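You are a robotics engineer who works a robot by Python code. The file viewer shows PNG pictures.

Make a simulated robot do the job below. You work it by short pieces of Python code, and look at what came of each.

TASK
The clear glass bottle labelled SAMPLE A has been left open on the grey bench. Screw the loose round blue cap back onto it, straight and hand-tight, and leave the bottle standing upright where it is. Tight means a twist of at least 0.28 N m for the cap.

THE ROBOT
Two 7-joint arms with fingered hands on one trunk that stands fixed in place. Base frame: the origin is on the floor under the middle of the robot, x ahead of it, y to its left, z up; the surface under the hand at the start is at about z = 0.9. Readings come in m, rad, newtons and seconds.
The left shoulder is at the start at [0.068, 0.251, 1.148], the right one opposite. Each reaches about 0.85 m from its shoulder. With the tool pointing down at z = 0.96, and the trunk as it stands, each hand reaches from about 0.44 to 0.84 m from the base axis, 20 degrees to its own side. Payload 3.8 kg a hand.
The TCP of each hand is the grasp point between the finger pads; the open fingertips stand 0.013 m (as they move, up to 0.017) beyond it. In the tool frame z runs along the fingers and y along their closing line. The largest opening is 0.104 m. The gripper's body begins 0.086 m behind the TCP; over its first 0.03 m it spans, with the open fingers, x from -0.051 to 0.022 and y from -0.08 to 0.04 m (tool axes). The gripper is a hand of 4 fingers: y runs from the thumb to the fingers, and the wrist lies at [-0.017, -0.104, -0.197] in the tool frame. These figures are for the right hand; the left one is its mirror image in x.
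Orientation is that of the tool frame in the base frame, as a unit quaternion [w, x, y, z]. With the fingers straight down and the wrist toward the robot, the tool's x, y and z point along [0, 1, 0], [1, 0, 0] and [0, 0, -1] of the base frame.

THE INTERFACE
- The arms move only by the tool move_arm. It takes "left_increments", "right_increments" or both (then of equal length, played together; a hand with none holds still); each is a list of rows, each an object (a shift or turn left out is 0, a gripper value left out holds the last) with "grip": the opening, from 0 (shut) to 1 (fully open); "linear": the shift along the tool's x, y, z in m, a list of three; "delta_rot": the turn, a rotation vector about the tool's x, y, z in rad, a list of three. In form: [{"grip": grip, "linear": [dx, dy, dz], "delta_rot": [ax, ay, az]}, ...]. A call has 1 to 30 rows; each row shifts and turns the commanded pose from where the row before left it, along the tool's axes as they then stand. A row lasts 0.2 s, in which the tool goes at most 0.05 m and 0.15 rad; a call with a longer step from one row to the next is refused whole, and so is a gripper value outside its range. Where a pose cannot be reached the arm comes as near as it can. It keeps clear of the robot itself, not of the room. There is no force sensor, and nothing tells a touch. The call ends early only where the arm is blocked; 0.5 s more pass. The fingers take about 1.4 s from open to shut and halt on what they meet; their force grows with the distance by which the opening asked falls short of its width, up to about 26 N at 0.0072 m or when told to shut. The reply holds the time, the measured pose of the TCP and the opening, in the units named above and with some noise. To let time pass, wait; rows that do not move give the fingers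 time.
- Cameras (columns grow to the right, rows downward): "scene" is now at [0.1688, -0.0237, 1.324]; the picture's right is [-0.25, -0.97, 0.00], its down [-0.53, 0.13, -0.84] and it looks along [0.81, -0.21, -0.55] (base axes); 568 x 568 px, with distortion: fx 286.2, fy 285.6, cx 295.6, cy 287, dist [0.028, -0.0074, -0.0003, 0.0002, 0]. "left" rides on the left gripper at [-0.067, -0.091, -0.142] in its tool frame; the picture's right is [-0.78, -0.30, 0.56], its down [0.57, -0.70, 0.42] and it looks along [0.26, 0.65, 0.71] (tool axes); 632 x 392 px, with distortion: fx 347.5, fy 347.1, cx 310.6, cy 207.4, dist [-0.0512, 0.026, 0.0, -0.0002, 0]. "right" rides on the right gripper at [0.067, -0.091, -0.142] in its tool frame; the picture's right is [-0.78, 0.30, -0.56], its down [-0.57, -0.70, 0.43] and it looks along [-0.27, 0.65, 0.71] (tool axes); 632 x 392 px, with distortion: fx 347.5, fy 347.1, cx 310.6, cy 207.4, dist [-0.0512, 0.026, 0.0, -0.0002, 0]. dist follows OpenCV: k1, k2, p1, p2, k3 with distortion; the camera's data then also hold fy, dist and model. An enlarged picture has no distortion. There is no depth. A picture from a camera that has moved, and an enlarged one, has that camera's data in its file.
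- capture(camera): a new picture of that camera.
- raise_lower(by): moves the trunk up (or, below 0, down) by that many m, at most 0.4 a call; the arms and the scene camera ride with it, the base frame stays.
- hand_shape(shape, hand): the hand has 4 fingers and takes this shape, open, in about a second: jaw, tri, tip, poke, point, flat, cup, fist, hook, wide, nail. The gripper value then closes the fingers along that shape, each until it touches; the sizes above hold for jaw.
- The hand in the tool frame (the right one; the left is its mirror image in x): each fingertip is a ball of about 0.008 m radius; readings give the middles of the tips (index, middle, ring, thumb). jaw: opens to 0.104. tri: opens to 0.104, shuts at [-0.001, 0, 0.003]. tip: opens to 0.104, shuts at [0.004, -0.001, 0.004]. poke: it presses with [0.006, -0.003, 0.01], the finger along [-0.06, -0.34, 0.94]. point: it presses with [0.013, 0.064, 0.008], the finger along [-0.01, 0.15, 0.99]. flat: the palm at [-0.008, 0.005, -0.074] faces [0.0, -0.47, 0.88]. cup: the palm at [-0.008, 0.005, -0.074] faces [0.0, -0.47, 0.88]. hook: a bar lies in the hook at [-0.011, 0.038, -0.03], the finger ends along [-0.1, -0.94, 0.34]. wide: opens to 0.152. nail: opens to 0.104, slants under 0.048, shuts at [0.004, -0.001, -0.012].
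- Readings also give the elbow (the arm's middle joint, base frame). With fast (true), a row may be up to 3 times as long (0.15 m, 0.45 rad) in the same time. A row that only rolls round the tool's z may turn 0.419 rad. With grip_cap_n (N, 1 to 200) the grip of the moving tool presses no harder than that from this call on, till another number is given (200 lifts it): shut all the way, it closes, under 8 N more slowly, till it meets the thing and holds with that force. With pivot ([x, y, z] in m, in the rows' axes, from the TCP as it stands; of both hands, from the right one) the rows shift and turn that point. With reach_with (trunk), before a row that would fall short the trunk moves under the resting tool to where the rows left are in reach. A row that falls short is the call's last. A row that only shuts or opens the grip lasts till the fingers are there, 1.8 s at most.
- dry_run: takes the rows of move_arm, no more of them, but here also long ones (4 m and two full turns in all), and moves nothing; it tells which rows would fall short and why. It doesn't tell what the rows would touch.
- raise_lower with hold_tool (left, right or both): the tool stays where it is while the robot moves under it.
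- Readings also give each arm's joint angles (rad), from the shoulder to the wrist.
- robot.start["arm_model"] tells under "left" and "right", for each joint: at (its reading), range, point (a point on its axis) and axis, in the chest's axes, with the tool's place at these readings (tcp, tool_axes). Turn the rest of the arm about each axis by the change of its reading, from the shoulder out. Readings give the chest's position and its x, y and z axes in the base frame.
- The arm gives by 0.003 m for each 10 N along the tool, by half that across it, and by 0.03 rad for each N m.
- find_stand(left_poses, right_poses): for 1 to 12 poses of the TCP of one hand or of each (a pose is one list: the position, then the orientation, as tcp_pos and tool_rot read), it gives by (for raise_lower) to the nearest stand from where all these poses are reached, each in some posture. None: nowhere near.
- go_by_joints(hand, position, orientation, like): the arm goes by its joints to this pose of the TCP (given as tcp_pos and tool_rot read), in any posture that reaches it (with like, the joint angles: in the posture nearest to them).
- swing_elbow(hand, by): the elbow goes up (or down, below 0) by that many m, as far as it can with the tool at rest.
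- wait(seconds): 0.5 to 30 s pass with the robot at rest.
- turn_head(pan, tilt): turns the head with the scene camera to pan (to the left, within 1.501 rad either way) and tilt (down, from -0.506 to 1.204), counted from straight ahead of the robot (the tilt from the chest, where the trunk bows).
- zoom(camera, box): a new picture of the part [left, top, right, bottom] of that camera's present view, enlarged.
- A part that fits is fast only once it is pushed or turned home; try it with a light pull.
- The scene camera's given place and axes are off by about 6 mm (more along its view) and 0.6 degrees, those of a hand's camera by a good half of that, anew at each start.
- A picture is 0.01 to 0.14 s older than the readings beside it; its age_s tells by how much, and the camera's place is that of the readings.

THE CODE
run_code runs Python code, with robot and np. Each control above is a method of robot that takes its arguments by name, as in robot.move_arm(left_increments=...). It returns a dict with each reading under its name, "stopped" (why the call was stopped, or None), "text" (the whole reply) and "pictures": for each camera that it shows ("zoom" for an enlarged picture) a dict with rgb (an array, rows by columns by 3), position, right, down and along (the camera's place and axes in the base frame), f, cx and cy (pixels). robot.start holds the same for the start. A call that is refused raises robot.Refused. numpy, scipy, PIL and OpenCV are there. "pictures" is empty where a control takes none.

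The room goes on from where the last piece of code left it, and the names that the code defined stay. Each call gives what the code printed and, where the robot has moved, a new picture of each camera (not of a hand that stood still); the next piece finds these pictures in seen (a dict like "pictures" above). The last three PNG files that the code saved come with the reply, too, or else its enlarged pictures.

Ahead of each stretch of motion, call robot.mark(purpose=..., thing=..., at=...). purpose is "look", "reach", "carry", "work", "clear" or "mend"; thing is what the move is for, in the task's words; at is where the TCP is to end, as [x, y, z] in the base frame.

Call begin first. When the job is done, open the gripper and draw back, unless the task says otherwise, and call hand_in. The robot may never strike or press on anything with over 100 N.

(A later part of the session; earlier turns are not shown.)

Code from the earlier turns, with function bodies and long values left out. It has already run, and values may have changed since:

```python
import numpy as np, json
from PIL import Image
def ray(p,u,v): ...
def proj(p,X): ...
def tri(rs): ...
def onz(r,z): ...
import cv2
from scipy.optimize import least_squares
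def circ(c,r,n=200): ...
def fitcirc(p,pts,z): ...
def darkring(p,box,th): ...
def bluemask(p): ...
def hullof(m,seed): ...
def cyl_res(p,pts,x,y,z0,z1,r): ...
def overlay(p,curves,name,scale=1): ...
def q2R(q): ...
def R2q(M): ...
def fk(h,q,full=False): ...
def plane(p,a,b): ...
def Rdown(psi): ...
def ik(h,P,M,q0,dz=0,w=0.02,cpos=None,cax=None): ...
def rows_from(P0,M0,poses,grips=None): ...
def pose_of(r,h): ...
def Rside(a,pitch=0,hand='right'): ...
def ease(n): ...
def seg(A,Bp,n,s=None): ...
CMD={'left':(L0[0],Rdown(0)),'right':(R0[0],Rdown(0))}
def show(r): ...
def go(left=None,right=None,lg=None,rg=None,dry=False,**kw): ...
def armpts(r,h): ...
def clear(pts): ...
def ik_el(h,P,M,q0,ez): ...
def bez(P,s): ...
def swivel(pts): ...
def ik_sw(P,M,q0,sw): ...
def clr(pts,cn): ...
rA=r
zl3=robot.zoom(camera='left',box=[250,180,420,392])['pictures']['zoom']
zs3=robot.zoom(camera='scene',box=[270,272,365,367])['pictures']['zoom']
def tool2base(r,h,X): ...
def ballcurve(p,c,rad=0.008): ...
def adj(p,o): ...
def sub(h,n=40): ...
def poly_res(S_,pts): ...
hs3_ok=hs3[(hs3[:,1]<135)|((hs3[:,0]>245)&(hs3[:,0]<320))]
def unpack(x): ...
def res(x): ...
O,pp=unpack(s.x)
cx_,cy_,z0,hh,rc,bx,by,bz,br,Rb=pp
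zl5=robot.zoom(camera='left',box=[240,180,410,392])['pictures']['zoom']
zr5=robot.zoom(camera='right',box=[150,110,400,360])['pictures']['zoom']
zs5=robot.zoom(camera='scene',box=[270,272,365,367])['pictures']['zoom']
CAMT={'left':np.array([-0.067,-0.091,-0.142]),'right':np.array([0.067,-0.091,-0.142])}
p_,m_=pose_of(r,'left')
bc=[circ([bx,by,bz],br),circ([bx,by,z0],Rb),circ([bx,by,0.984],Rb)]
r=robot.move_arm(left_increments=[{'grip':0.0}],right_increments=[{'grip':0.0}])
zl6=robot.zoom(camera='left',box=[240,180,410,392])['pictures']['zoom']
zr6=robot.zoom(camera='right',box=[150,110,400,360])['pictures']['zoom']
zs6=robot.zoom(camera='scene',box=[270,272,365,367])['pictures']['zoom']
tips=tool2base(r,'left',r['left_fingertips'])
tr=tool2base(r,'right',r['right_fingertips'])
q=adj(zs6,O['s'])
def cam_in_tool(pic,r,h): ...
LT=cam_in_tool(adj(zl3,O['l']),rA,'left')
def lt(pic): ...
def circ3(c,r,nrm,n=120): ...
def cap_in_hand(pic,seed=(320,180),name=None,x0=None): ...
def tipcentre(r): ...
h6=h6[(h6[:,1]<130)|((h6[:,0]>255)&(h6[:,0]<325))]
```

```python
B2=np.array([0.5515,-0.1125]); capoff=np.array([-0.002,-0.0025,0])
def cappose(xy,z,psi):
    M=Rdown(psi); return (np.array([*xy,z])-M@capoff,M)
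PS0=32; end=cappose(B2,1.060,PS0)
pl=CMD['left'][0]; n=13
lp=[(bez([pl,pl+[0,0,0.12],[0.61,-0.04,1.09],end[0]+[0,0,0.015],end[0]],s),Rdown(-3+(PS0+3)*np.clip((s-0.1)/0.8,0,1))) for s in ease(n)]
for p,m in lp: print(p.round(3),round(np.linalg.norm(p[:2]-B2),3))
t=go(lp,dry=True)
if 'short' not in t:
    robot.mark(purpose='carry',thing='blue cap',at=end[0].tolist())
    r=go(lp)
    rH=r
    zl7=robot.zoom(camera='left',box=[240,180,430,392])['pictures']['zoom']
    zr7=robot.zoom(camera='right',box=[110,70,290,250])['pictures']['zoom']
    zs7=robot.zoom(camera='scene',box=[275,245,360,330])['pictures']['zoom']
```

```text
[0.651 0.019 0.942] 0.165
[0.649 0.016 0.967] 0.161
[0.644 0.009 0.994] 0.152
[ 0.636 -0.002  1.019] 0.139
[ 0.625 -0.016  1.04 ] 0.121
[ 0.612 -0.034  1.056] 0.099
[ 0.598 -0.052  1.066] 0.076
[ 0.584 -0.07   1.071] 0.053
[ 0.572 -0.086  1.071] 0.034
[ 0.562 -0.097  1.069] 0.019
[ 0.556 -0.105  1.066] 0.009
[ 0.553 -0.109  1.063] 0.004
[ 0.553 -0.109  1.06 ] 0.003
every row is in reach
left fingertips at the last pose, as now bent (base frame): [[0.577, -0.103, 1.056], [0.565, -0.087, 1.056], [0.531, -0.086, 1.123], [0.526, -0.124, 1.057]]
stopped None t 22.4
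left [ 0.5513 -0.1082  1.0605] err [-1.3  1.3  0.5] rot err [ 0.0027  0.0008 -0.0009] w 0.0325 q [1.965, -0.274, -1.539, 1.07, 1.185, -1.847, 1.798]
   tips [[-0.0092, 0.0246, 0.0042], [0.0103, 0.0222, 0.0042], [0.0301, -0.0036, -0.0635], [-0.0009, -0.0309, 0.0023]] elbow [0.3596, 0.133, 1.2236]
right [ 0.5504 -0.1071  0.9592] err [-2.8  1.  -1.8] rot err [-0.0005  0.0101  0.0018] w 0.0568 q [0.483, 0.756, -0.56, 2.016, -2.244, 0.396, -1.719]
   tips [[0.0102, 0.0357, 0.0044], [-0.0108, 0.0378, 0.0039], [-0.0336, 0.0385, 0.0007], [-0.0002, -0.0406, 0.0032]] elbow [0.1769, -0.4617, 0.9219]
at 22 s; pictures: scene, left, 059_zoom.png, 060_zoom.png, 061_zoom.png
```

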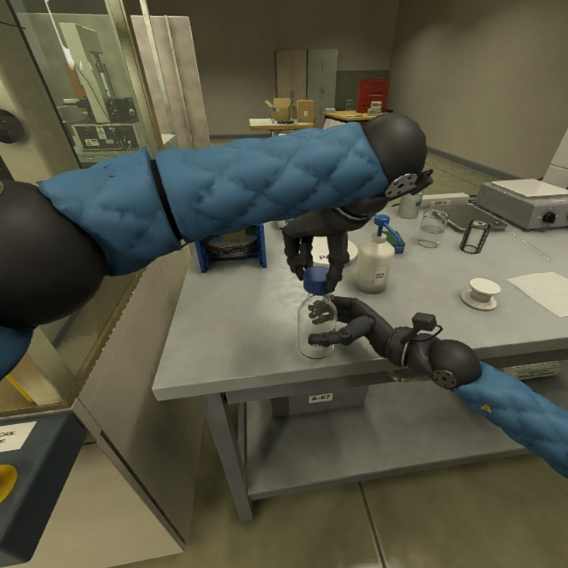

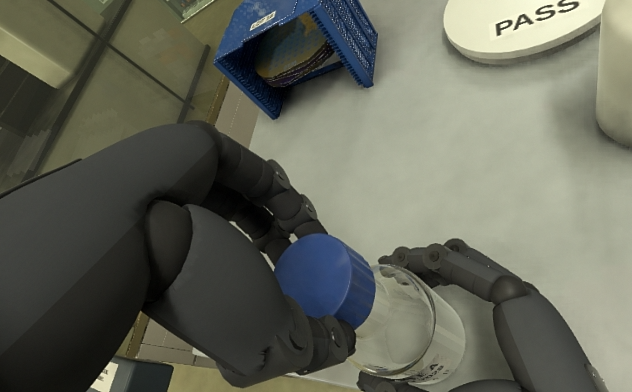

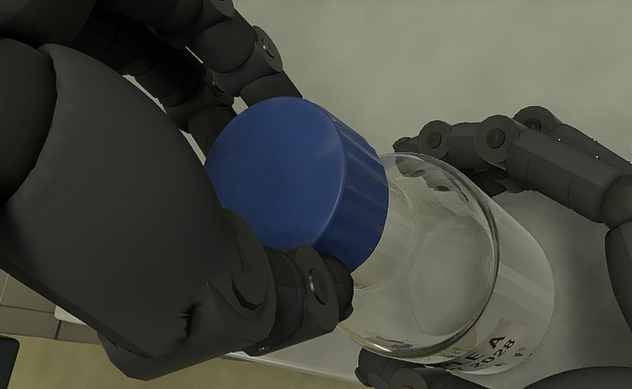

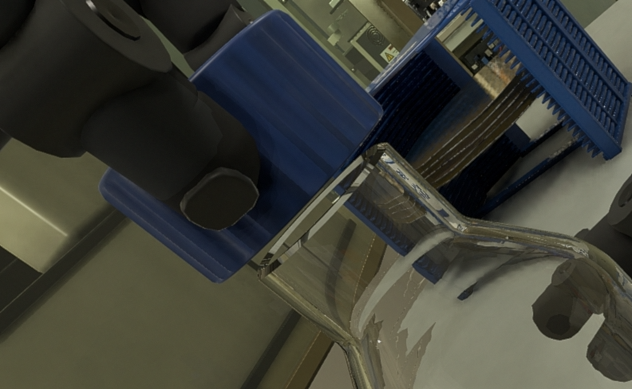

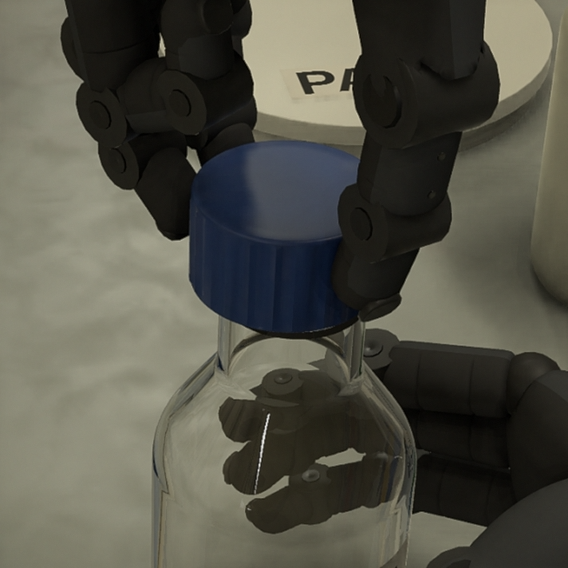

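```python
def rectify(p,target,half=0.04,zlo=-0.04,zhi=0.045,ppm=10000,gain=1.0):
    target=np.array(target,float); d=target-p['position']; d[2]=0; d/=np.linalg.norm(d)
    rt=np.cross(d,[0,0,1.])
    us=np.arange(-half,half,1/ppm); vs=np.arange(zhi,zlo,-1/ppm)
    U,V=np.meshgrid(us,vs); X=target+U[...,None]*rt+V[...,None]*np.array([0,0,1.])
    uv=proj(p,X.reshape(-1,3)).reshape(*U.shape,2).astype(np.float32)
    im=cv2.remap(p['rgb'],uv[...,0],uv[...,1],cv2.INTER_CUBIC)
    im=(255*(im/255.)**(1/gain)).astype(np.uint8)
    for k in np.arange(-0.04,0.05,0.01):
        x=int(round((k+half)*ppm)); y=int(round((zhi-k)*ppm))
        if 0<=x<im.shape[1]: im[::6,x]=(255,60,60) if abs(k)<1e-6 else (255,255,0)
        if 0<=y<im.shape[0]: im[y,::6]=(255,60,60) if abs(k)<1e-6 else (255,255,0)
    return im,rt,d
zr7b=robot.zoom(camera='right',box=[120,60,330,330])['pictures']['zoom']
T0=[*B2,bz]
im,rt_r,d_r=rectify(adj(zr7,O['r']),T0,gain=1.5); Image.fromarray(im).save('a.png'); print(rt_r,d_r)
im,rt_s,d_s=rectify(adj(zs7,O['s']),T0,zhi=0.055,gain=1.5); Image.fromarray(im).save('b.png'); print(rt_s,d_s)
im,_,_=rectify(adj(zr7b,O['r']),T0,half=0.05,zlo=-0.09,ppm=7000,gain=1.5); Image.fromarray(im).save('c.png')
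print(cap_in_hand(zl7,seed=(280,180)))
```

```text
[ 0.68229572 -0.7310763   0.        ] [0.7310763  0.68229572 0.        ]
[-0.24328099 -0.96995585  0.        ] [ 0.96995585 -0.24328099  0.        ]
(array([-0.00232851, -0.00235244, -0.00516374,  0.02951379, -0.00018345]), np.float64(0.41773198268665107))
at 22 s; pictures: a.png, b.png, c.png
```

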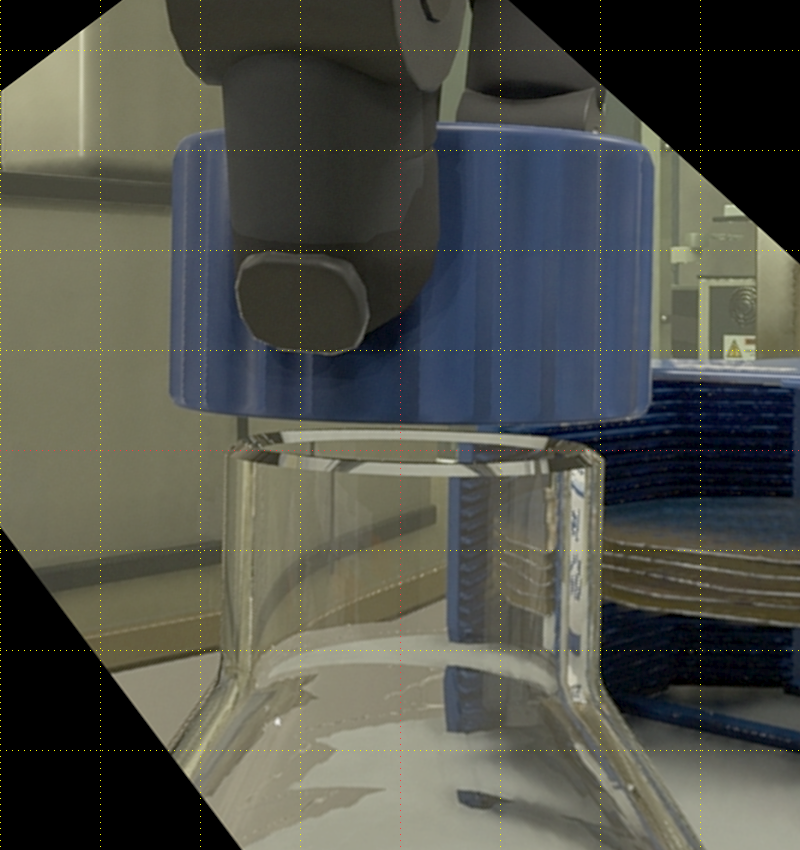

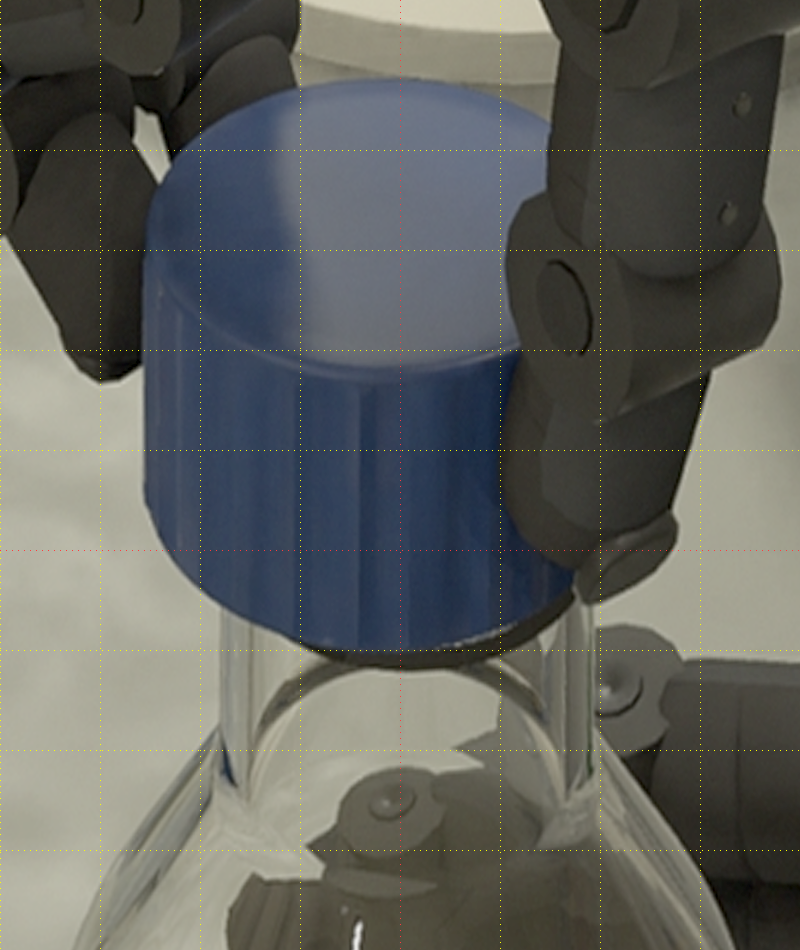

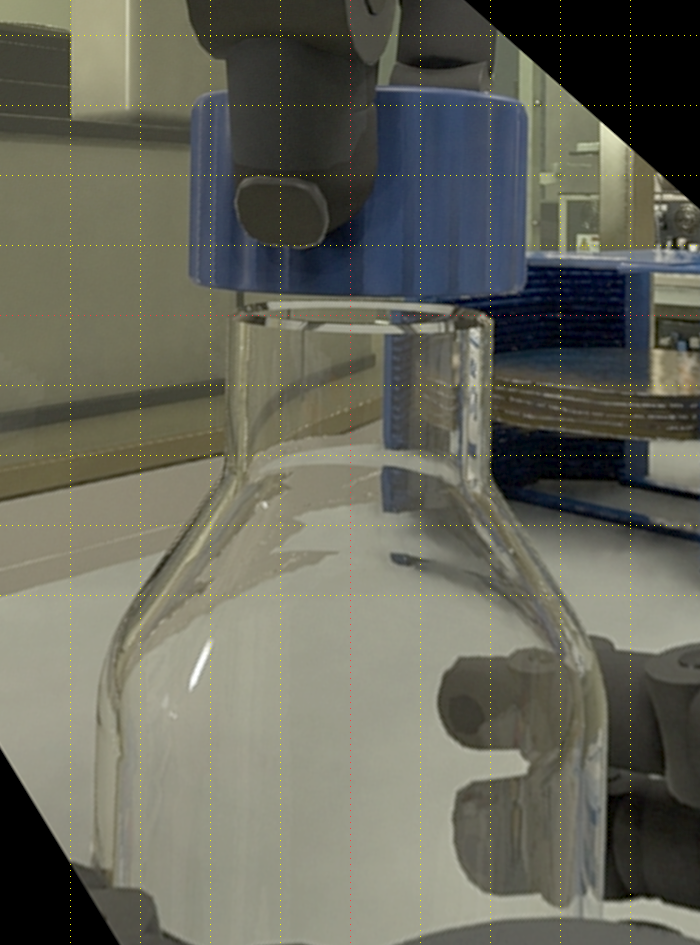

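```python
AX=B2+np.array([-0.0014,-0.002])
zs_=[1.0592,1.0575,1.054,1.050,1.046,1.0425,1.041]
lp=[cappose(B2+(AX-B2)*min(1,(i+1)/2+0.1),z,PS0) for i,z in enumerate(zs_)]
robot.mark(purpose='carry',thing='blue cap',at=lp[-1][0].tolist())
r=go(lp)
def look(tag=''):
    global zr_,zs_l,zl_
    zr_=robot.zoom(camera='right',box=[120,80,290,260])['pictures']['zoom']
    zs_l=robot.zoom(camera='scene',box=[275,255,360,340])['pictures']['zoom']
    im,_,_=rectify(adj(zr_,O['r']),T0,gain=1.5); Image.fromarray(im).save('a.png')
    im2,_,_=rectify(adj(zs_l,O['s']),T0,zhi=0.035,zlo=-0.05,gain=1.5); Image.fromarray(im2).save('b.png')
    return im,im2
HIST=[look()]
```

```text
stopped None t 24.2
left [ 0.552  -0.1104  1.0418] err [0.8 1.1 0.8] rot err [ 0.001   0.0018 -0.0009] w 0.0321 q [1.963, -0.274, -1.585, 1.089, 1.21, -1.815, 1.833]
   tips [[-0.0092, 0.0246, 0.0042], [0.0103, 0.0222, 0.0042], [0.0301, -0.0036, -0.0635], [0.0005, -0.0311, 0.0032]] elbow [0.362, 0.1324, 1.2214]
right [ 0.5513 -0.1083  0.961 ] err [-1.9 -0.2  0. ] rot err [0.0014 0.0079 0.002 ] w 0.0568 q [0.487, 0.754, -0.552, 2.025, -2.248, 0.408, -1.71]
   tips [[0.0102, 0.0357, 0.0044], [-0.0108, 0.0378, 0.0039], [-0.0336, 0.0385, 0.0007], [-0.0002, -0.0406, 0.0032]] elbow [0.1792, -0.4587, 0.9233]
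at 24 s; pictures: scene, left, a.png, b.png
```

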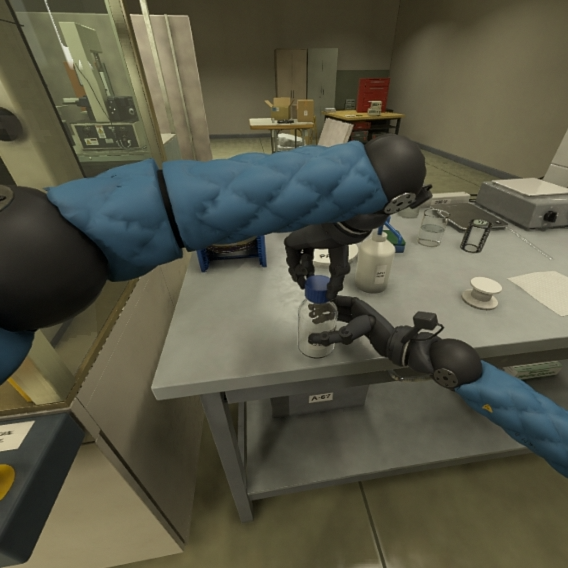

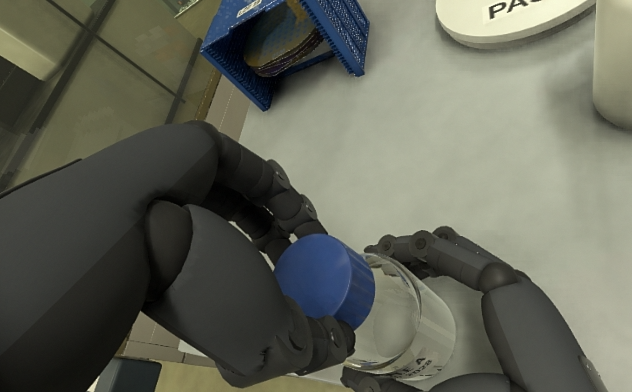

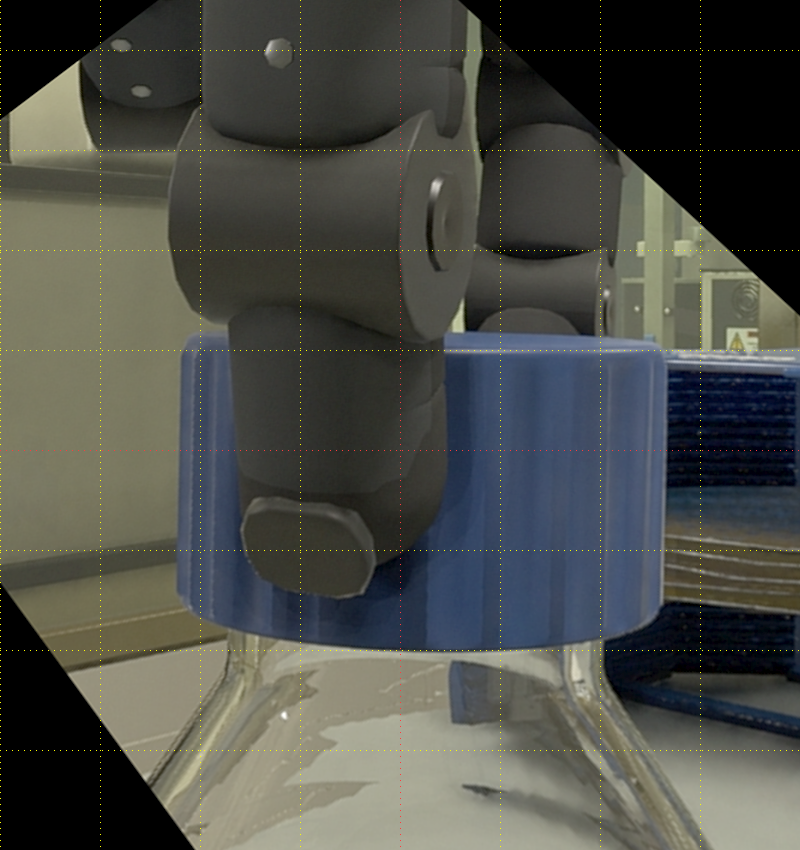

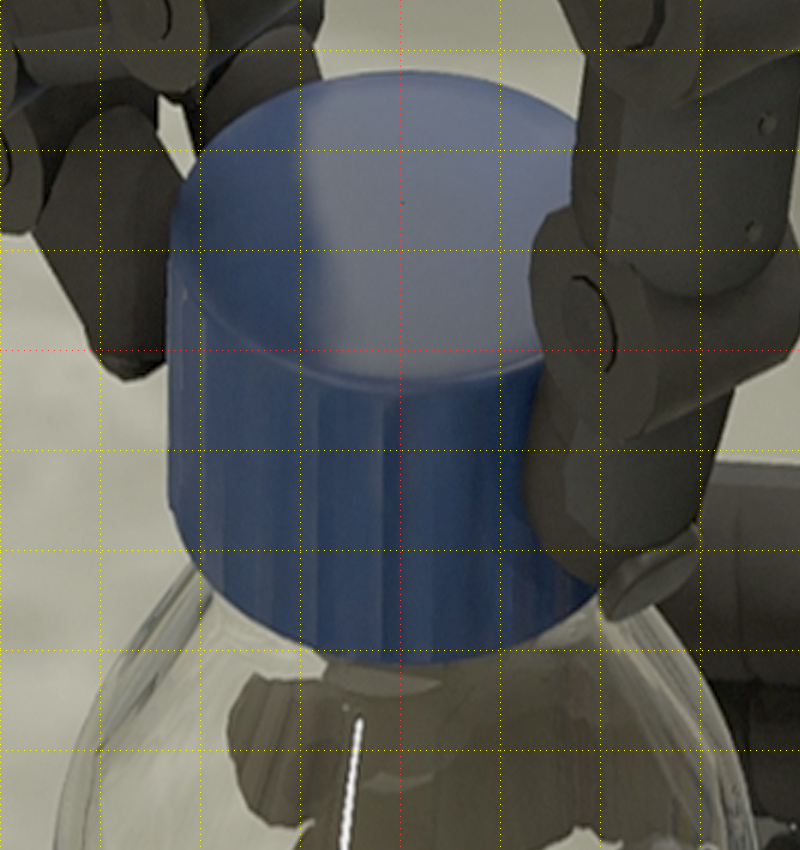

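```python
lp=[cappose(AX,z,PS0) for z in [1.039,1.0372,1.036]]
r=go(lp)
HIST.append(look())
```

```text
stopped None t 25.0
left [ 0.5509 -0.1109  1.0393] err [-0.3  0.6  3.3] rot err [ 0.0018 -0.001  -0.0009] w 0.0321 q [1.965, -0.272, -1.606, 1.098, 1.223, -1.801, 1.847]
   tips [[-0.0092, 0.0246, 0.0042], [0.0103, 0.0222, 0.0042], [0.0301, -0.0036, -0.0635], [0.0005, -0.0311, 0.0032]] elbow [0.3606, 0.135, 1.2251]
right [ 0.5511 -0.1083  0.9605] err [-2.1 -0.2 -0.5] rot err [0.0035 0.0097 0.0018] w 0.0568 q [0.485, 0.756, -0.559, 2.018, -2.244, 0.4, -1.716]
   tips [[0.0102, 0.0357, 0.0044], [-0.0108, 0.0378, 0.0039], [-0.0336, 0.0385, -0.0001], [-0.0012, -0.0407, 0.003]] elbow [0.1779, -0.4606, 0.9252]
at 25 s; pictures: scene, a.png, b.png
```

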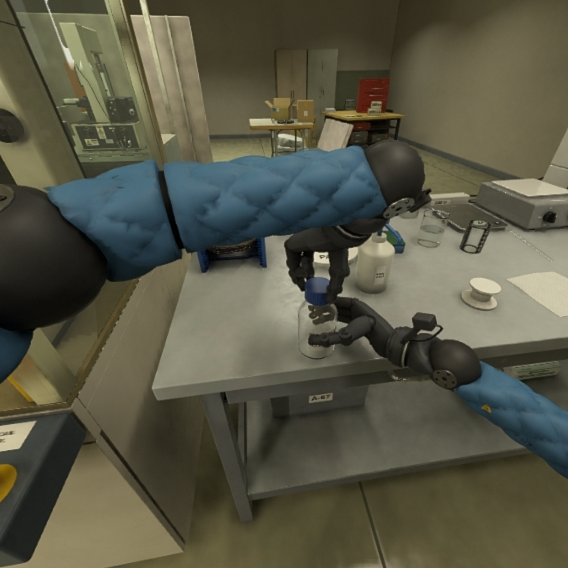

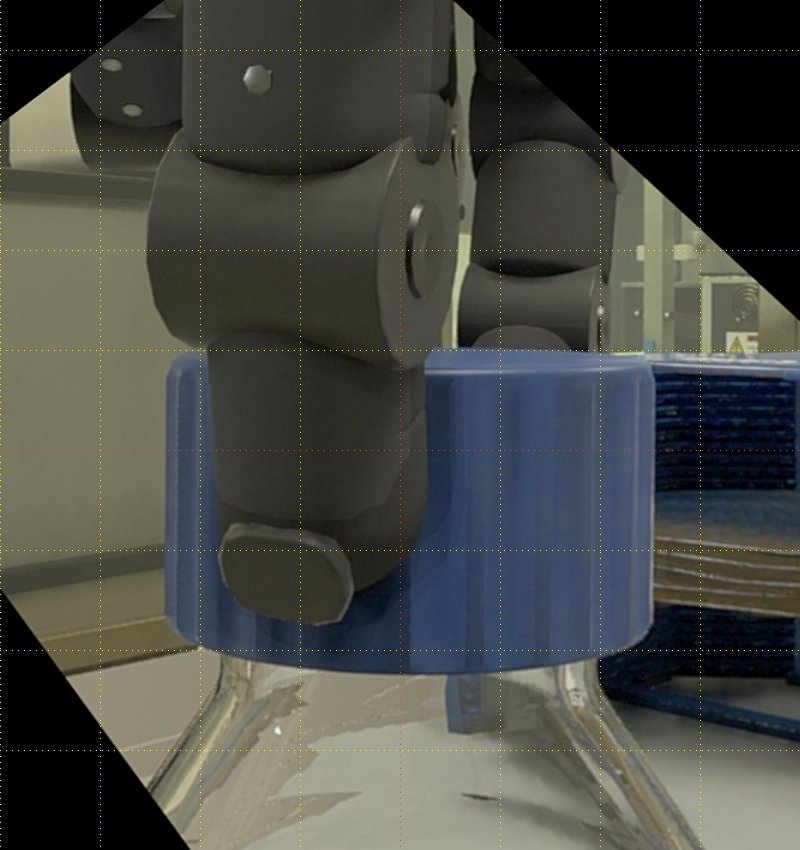

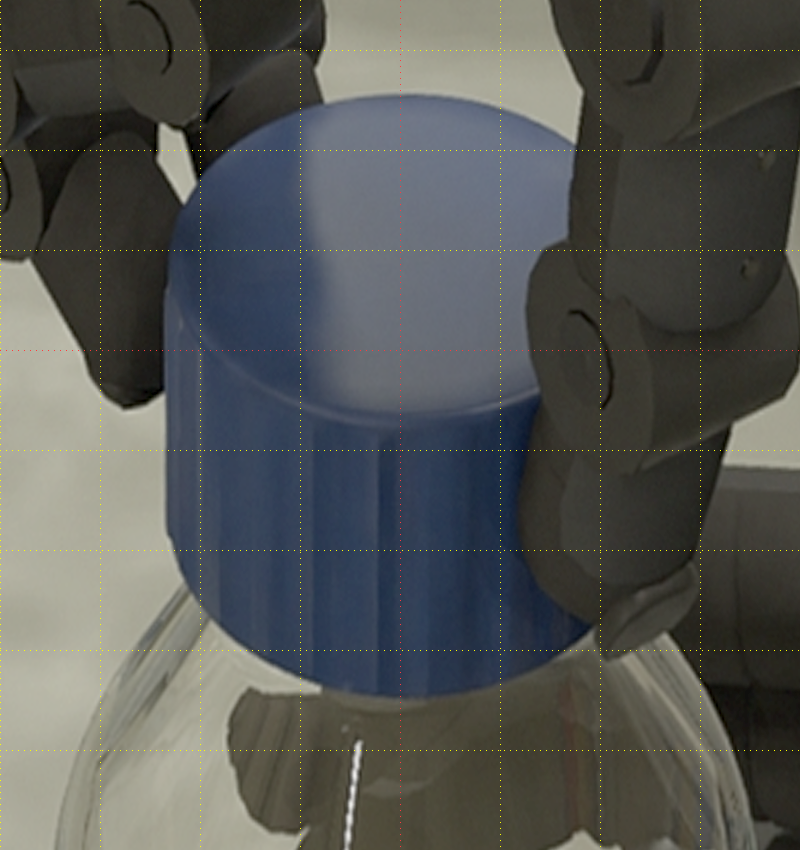

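```python
def trap(n):
    v=np.ones(n); v[0]=v[-1]=0.45; v[1]=v[-2]=0.85; return np.cumsum(v)/v.sum()
def stroke(psa,psb,za,zb,n=None,ax=None):
    ax=AX if ax is None else ax
    n=n or int(np.ceil(abs(np.radians(psb-psa))/0.145+1.4))
    return [cappose(ax,za+(zb-za)*s,psa+(psb-psa)*s) for s in trap(n)]
PS1=-112
lp=stroke(PS0,PS1,1.036,1.035); print(len(lp))
t=go(lp,dry=True)
if 'short' not in t:
    robot.mark(purpose='work',thing='blue cap',at=lp[-1][0].tolist())
    r=go(lp); print(r['text'].splitlines()[-6:])
    HIST.append(look())
```

```text
19
every row is in reach
left fingertips at the last pose, as now bent (base frame): [[0.533, -0.136, 1.031], [0.553, -0.141, 1.031], [0.58, -0.124, 1.099], [0.562, -0.088, 1.032]]
stopped None t 29.2
left [ 0.5515 -0.1156  1.038 ] err [0.5 2.  3. ] rot err [-0.0055  0.0031  0.0037] w 0.0318 q [1.803, -0.161, -1.382, 0.66, 2.077, -1.459, -1.108]
   tips [[-0.0092, 0.0246, 0.0042], [0.0103, 0.0222, 0.0042], [0.0301, -0.0036, -0.0635], [-0.0014, -0.0315, 0.0027]] elbow [0.3807, 0.1726, 1.1846]
right [ 0.5514 -0.1082  0.9607] err [-1.8 -0.1 -0.3] rot err [ 0.0015  0.0097 -0.0002] w 0.0572 q [0.48, 0.752, -0.555, 2.016, -2.243, 0.4, -1.723]
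   tips [[0.0102, 0.0357, 0.0044], [-0.0108, 0.0378, 0.0039], [-0.0335, 0.0375, 0.0002], [0.0003, -0.0411, 0.0036]] elbow [0.1771, -0.46, 0.9263]
['right_elbow: [0.1771, -0.46, 0.9263]', "left joints allow a turn about the tool's z of: [0.0, -2.618]", 'trunk travel left (down, up): [-0.299, 0.457]', 'chest position: [0.052, -0.0011, 1.1488]', 'chest axes: [[0.9911, 0.0002, -0.133], [0.0, 1.0, 0.0011], [0.133, -0.0011, 0.9911]]', 'head pan, tilt: [-0.15, 0.618]']
at 29 s; pictures: scene, left, a.png, b.png
```

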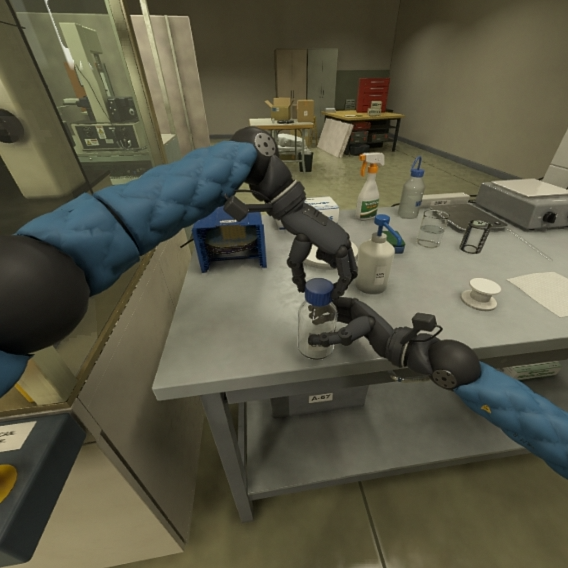

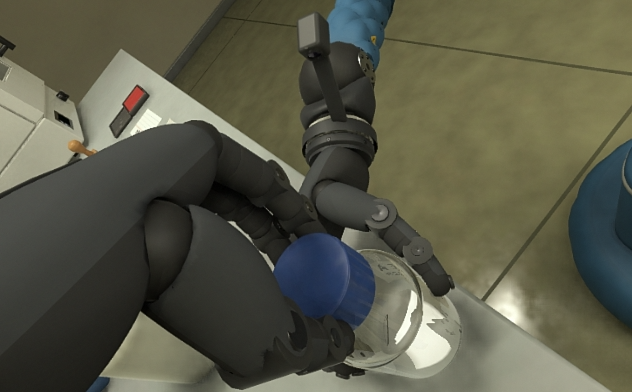

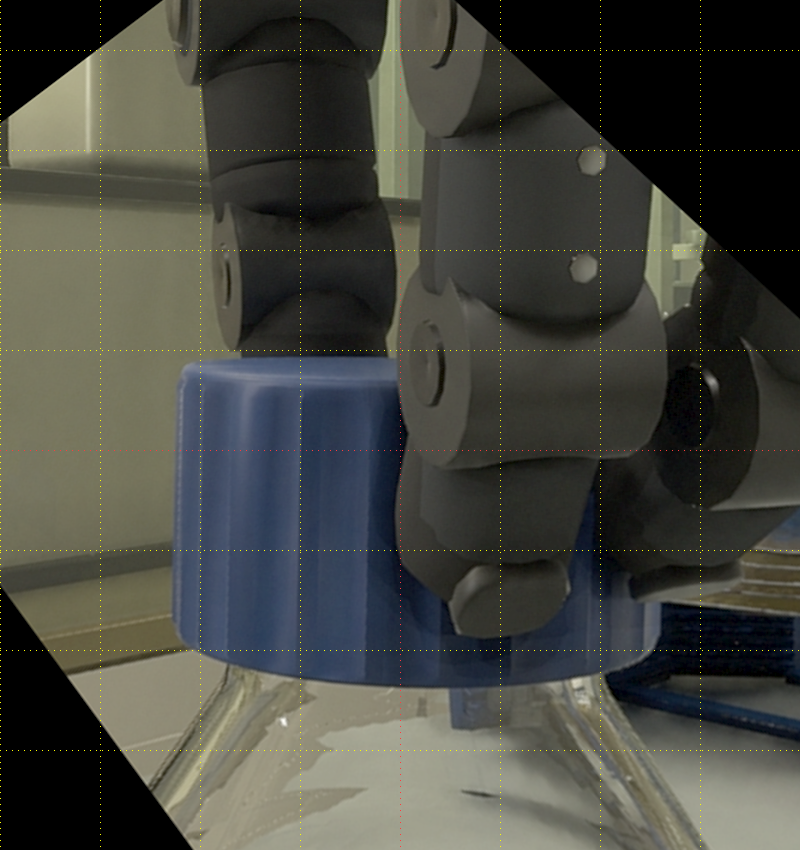

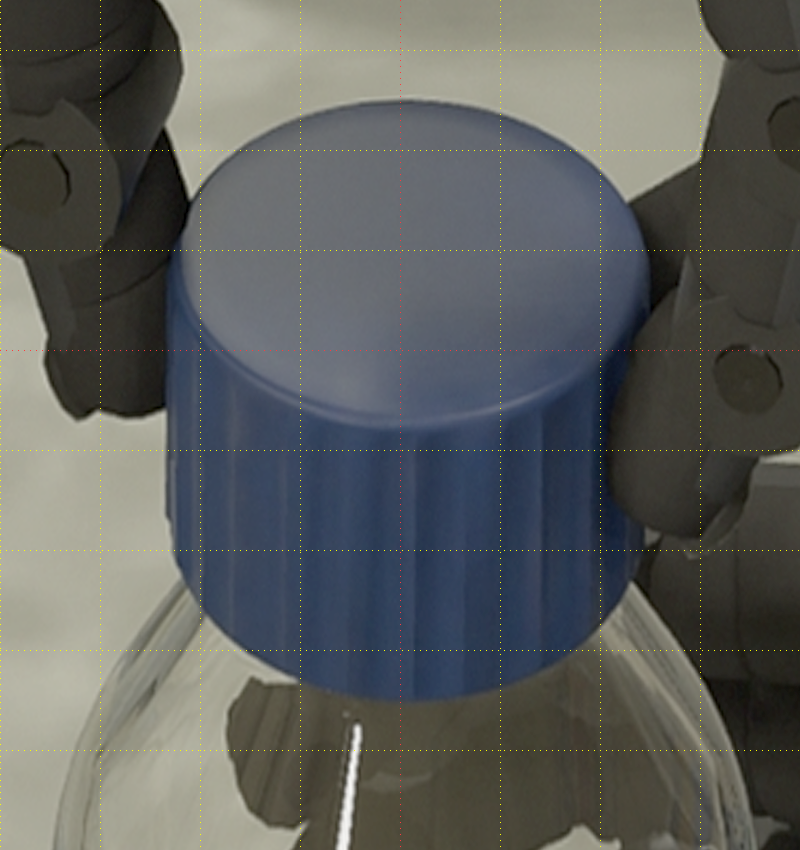

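```python
_rows_from=rows_from
def rows_from(P0,M0,poses,grips=None):
    rows=_rows_from(P0,M0,poses,grips)
    for w in rows:
        w['linear']=[0.0 if abs(v)<1e-9 else v for v in w['linear']]
        w['delta_rot']=[0.0 if abs(v)<1e-9 else v for v in w['delta_rot']]
    return rows
AX=np.array([0.5502,-0.1138])
def regrip(psa,psb,z):
    global capoff
    capoff=np.zeros(3)
    v=np.array([0.12,0.22]+[0.27]*7+[0.2,0.1]); v*=np.radians(psb-psa)/v.sum()
    ps=psa+np.degrees(np.cumsum(v))
    lp=[CMD['left']]+[cappose(AX,z,p) for p in ps]
    return lp,[0.66]+[None]*len(ps)
lp,lg=regrip(PS1,PS0,1.036)
t=go(lp,lg=lg,dry=True)
if 'short' not in t:
    robot.mark(purpose='work',thing='blue cap',at=lp[-1][0].tolist())
    r=go(lp,lg=lg)
    HIST.append(look())
```

```text
every row is in reach
left fingertips at the last pose, as now bent (base frame): [[0.575, -0.108, 1.032], [0.563, -0.092, 1.032], [0.53, -0.089, 1.1], [0.524, -0.13, 1.033]]
stopped None t 33.2
left [ 0.5505 -0.113   1.0366] err [0.3 0.8 0.6] rot err [-0.0025  0.0037  0.    ] w 0.0703 q [1.962, -0.279, -1.613, 1.091, 1.229, -1.792, 1.854]
   tips [[-0.0105, 0.042, 0.0039], [0.012, 0.0419, 0.0043], [0.0305, -0.0068, -0.0546], [-0.0008, -0.0442, 0.0028]] elbow [0.3631, 0.137, 1.2219]
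right [ 0.5518 -0.1084  0.9607] err [-1.4 -0.3 -0.3] rot err [0.0014 0.0079 0.002 ] w 0.0576 q [0.485, 0.756, -0.56, 2.016, -2.246, 0.396, -1.714]
   tips [[0.0102, 0.0357, 0.0044], [-0.0108, 0.0378, 0.0039], [-0.0335, 0.0375, 0.0002], [-0.0015, -0.041, 0.0029]] elbow [0.1762, -0.4613, 0.9247]
at 33 s; pictures: scene, left, a.png, b.png
```

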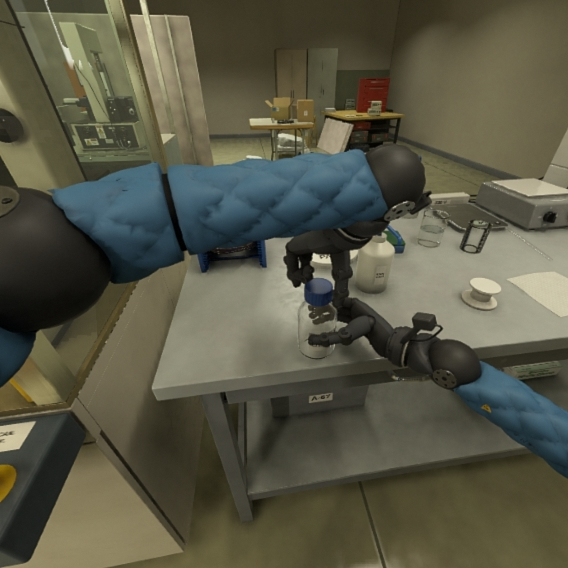

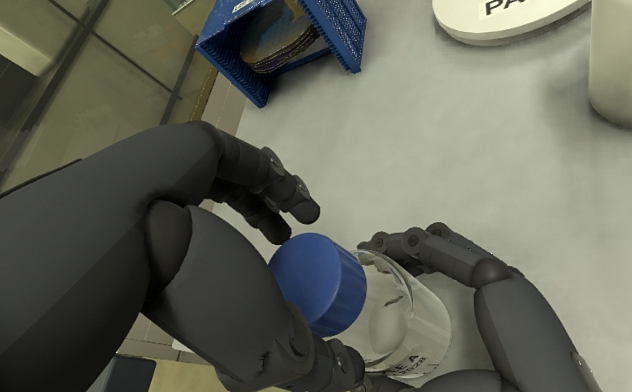

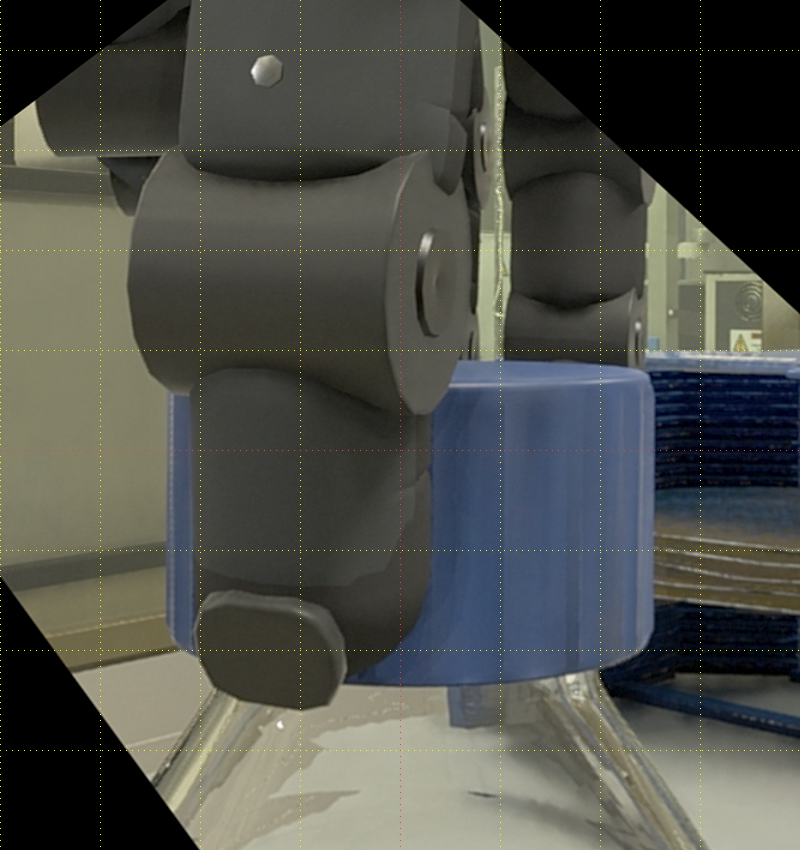

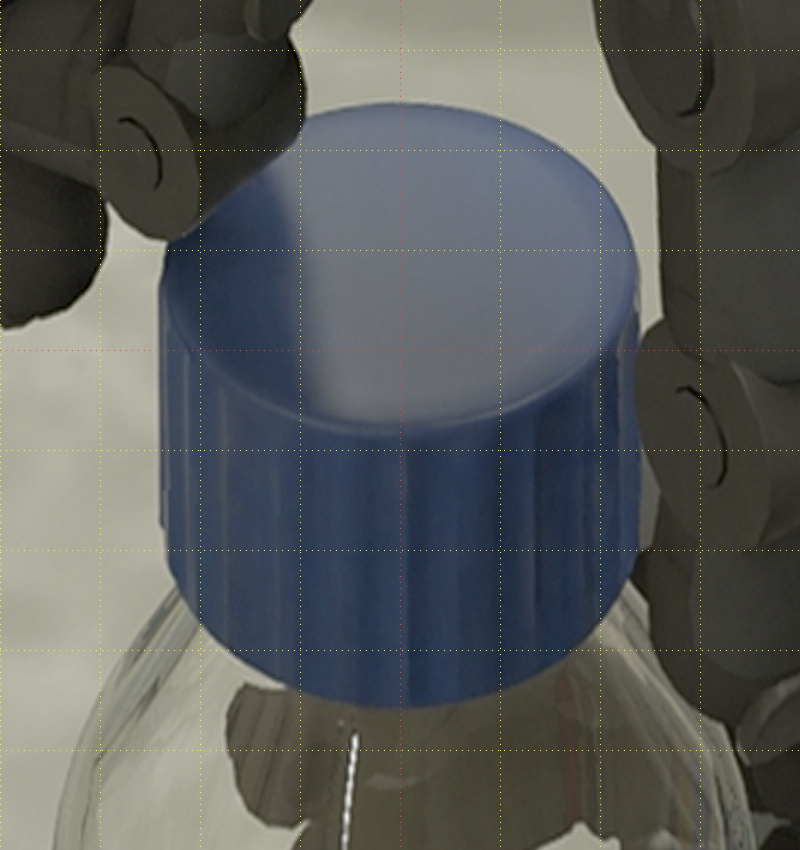

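```python
robot.mark(purpose='work',thing='blue cap',at=[*AX,1.0335])
r=robot.move_arm(left_increments=[{'grip':0.0}]); show(r); print(tipcentre(r))
def lz(): return robot.zoom(camera='left',box=[290,215,420,345])['pictures']['zoom']
za=lz()
lp=stroke(PS0,PS1,1.0355,1.0332)
r=go(lp); print(tipcentre(r))
zb=lz()
HIST.append(look())
def pair(a,b):
    im=np.r_[a['rgb'],b['rgb']]; Image.fromarray((255*(im/255.)**(1/1.6)).astype(np.uint8)).save('c.png')
pair(za,zb)
```

```text
stopped None t 34.9
left [ 0.5502 -0.113   1.0368] err [0.  0.8 0.8] rot err [ 0.001   0.0018 -0.0009] w 0.0371 q [1.962, -0.278, -1.614, 1.093, 1.229, -1.791, 1.852]
   tips [[-0.009, 0.0254, 0.004], [0.011, 0.0249, 0.0039], [0.0298, -0.0073, -0.0553], [0.0003, -0.0298, 0.0025]] elbow [0.3598, 0.1351, 1.2216]
right [ 0.5511 -0.1084  0.9612] err [-2.1 -0.3  0.2] rot err [-0.001   0.0043  0.0043] w 0.0595 q [0.485, 0.756, -0.56, 2.018, -2.248, 0.394, -1.716]
   tips [[0.0102, 0.0357, 0.0044], [-0.0108, 0.0378, 0.0039], [-0.0335, 0.0375, 0.0002], [-0.0006, -0.0407, 0.0029]] elbow [0.1801, -0.4629, 0.9234]
(array([ 0.00033599, -0.00141051]), np.float64(0.02838950977865347))
stopped None t 39.4
left [ 0.551  -0.1123  1.0341] err [0.8 1.5 0.9] rot err [-0.0039  0.0008  0.0037] w 0.0336 q [1.792, -0.136, -1.367, 0.705, 2.058, -1.456, -1.089]
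   tips [[-0.009, 0.0254, 0.004], [0.011, 0.0249, 0.0039], [0.0298, -0.004, -0.0639], [0.0, -0.0289, 0.0033]] elbow [0.3819, 0.179, 1.1815]
right [ 0.5515 -0.1079  0.9608] err [-1.7  0.2 -0.2] rot err [ 0.0015  0.0097 -0.0002] w 0.0578 q [0.483, 0.752, -0.552, 2.023, -2.25, 0.408, -1.714]
   tips [[0.0102, 0.0357, 0.0044], [-0.0108, 0.0378, 0.0039], [-0.0335, 0.0375, 0.0002], [0.0002, -0.0399, 0.0037]] elbow [0.1767, -0.4584, 0.9242]
(array([ 0.00034759, -0.00094653]), np.float64(0.02795562835178724))
at 39 s; pictures: scene, left, a.png, b.png, c.png
```

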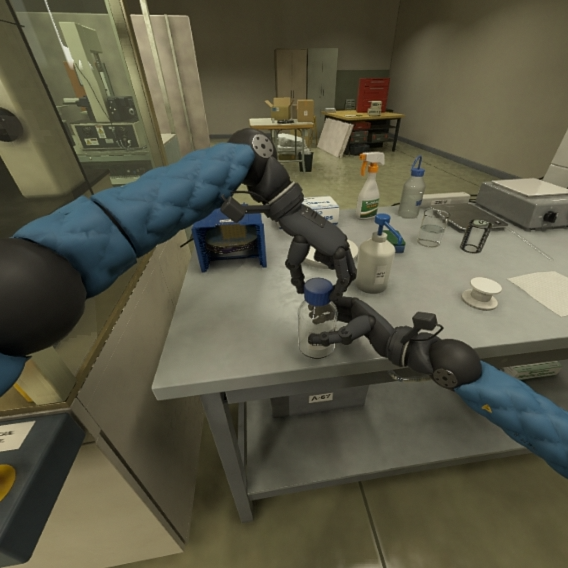

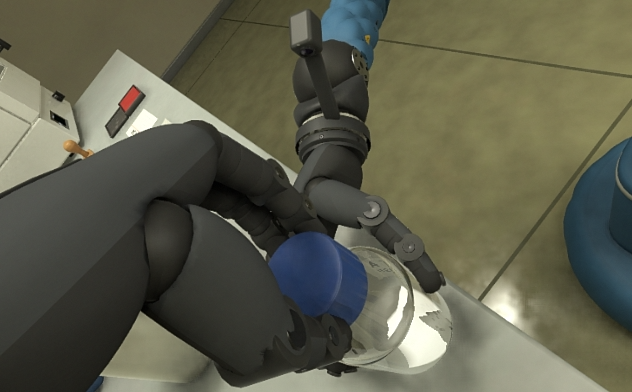

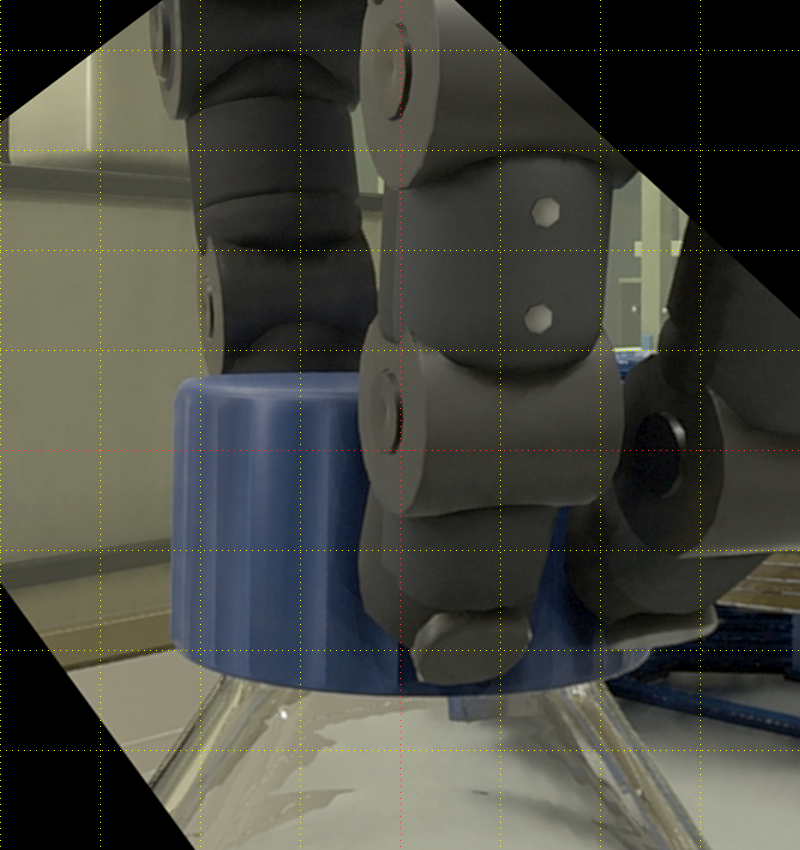

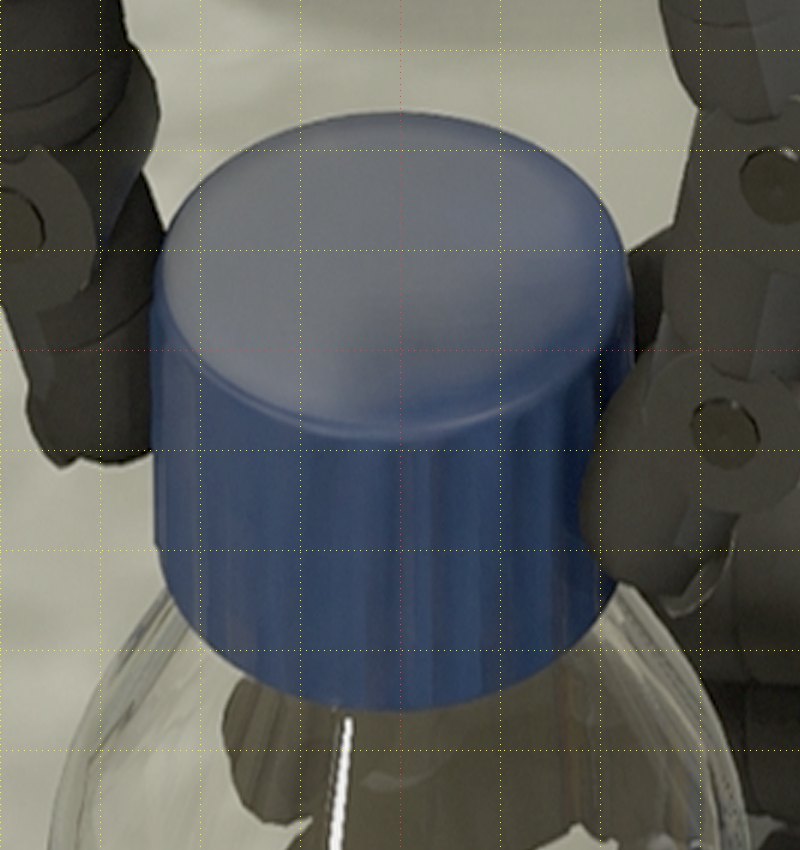

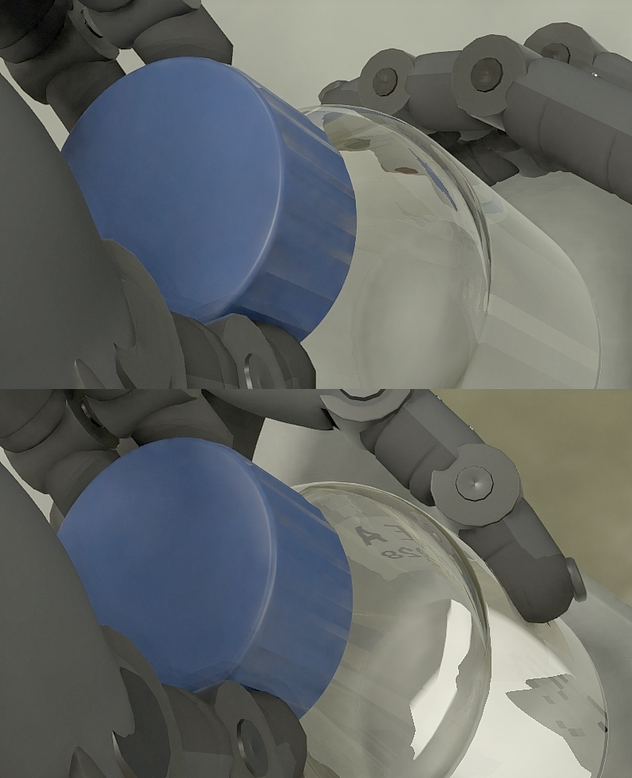

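```python
lp,lg=regrip(PS1,PS0,1.0345)
robot.mark(purpose='work',thing='blue cap',at=[*AX,1.0325])
r=go(lp+[lp[-1]],lg=lg+[0.0]) if False else go(lp,lg=lg)
if r['stopped'] is None:
    r=robot.move_arm(left_increments=[{'grip':0.0}]); show(r); print(tipcentre(r))
    za=lz(); HIST.append(look())
    lp=stroke(PS0,PS1,1.0342,1.0324)
    r=go(lp); print(tipcentre(r))
    zb=lz(); HIST.append(look()); pair(za,zb)
```

```text
stopped None t 43.3
left [ 0.5493 -0.1108  1.0348] err [-0.9  3.   0.3] rot err [ 0.0017 -0.001   0.0063] w 0.0691 q [2.004, -0.279, -1.663, 1.101, 1.292, -1.761, 1.874]
   tips [[-0.0116, 0.0419, 0.0043], [0.0114, 0.0428, 0.0038], [0.0299, -0.0069, -0.0546], [0.0001, -0.0433, 0.0025]] elbow [0.3573, 0.1333, 1.2298]
right [ 0.5509 -0.1083  0.9613] err [-2.3 -0.2  0.3] rot err [0.0014 0.0079 0.002 ] w 0.0578 q [0.483, 0.752, -0.55, 2.025, -2.246, 0.408, -1.716]
   tips [[0.0102, 0.0357, 0.0044], [-0.0108, 0.0378, 0.0039], [-0.0335, 0.0375, 0.0002], [-0.0009, -0.0412, 0.0026]] elbow [0.1761, -0.4604, 0.92]
stopped None t 45.2
left [ 0.5491 -0.113   1.0351] err [-1.1  0.8  0.6] rot err [0.     0.     0.0018] w 0.0347 q [2.004, -0.279, -1.663, 1.1, 1.292, -1.759, 1.871]
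   tips [[-0.0089, 0.0258, 0.0034], [0.011, 0.0253, 0.0047], [0.0298, -0.0069, -0.058], [0.0001, -0.0296, 0.0028]] elbow [0.3573, 0.1333, 1.2298]
right [ 0.5512 -0.1082  0.961 ] err [-2.  -0.1  0. ] rot err [-0.0008  0.0061  0.0022] w 0.058 q [0.483, 0.752, -0.55, 2.023, -2.248, 0.407, -1.717]
   tips [[0.0102, 0.0357, 0.0044], [-0.0108, 0.0378, 0.0039], [-0.0335, 0.0375, 0.0002], [-0.0008, -0.0405, 0.0028]] elbow [0.1761, -0.4604, 0.92]
(array([ 0.00037981, -0.0011235 ]), np.float64(0.02847787838671959))
stopped None t 49.5
left [ 0.5509 -0.1133  1.0328] err [0.7 0.5 0.4] rot err [-0.0063 -0.0008  0.0119] w 0.0332 q [1.796, -0.131, -1.403, 0.709, 2.089, -1.431, -1.093]
   tips [[-0.0089, 0.0258, 0.0034], [0.011, 0.0242, 0.0034], [0.0304, -0.0051, -0.0636], [-0.0034, -0.0286, 0.0028]] elbow [0.381, 0.1819, 1.1832]
right [ 0.5517 -0.1079  0.9608] err [-1.5  0.2 -0.2] rot err [-0.0001  0.0037 -0.0127] w 0.059 q [0.469, 0.74, -0.545, 2.019, -2.274, 0.407, -1.709]
   tips [[0.0102, 0.0357, 0.0044], [-0.0108, 0.0378, 0.0039], [-0.0335, 0.0375, 0.0002], [-0.0008, -0.0405, 0.0028]] elbow [0.1743, -0.4586, 0.9199]
(array([-0.001031  , -0.00088245]), np.float64(0.027818599909882436))
at 50 s; pictures: scene, a.png, b.png, c.png
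```

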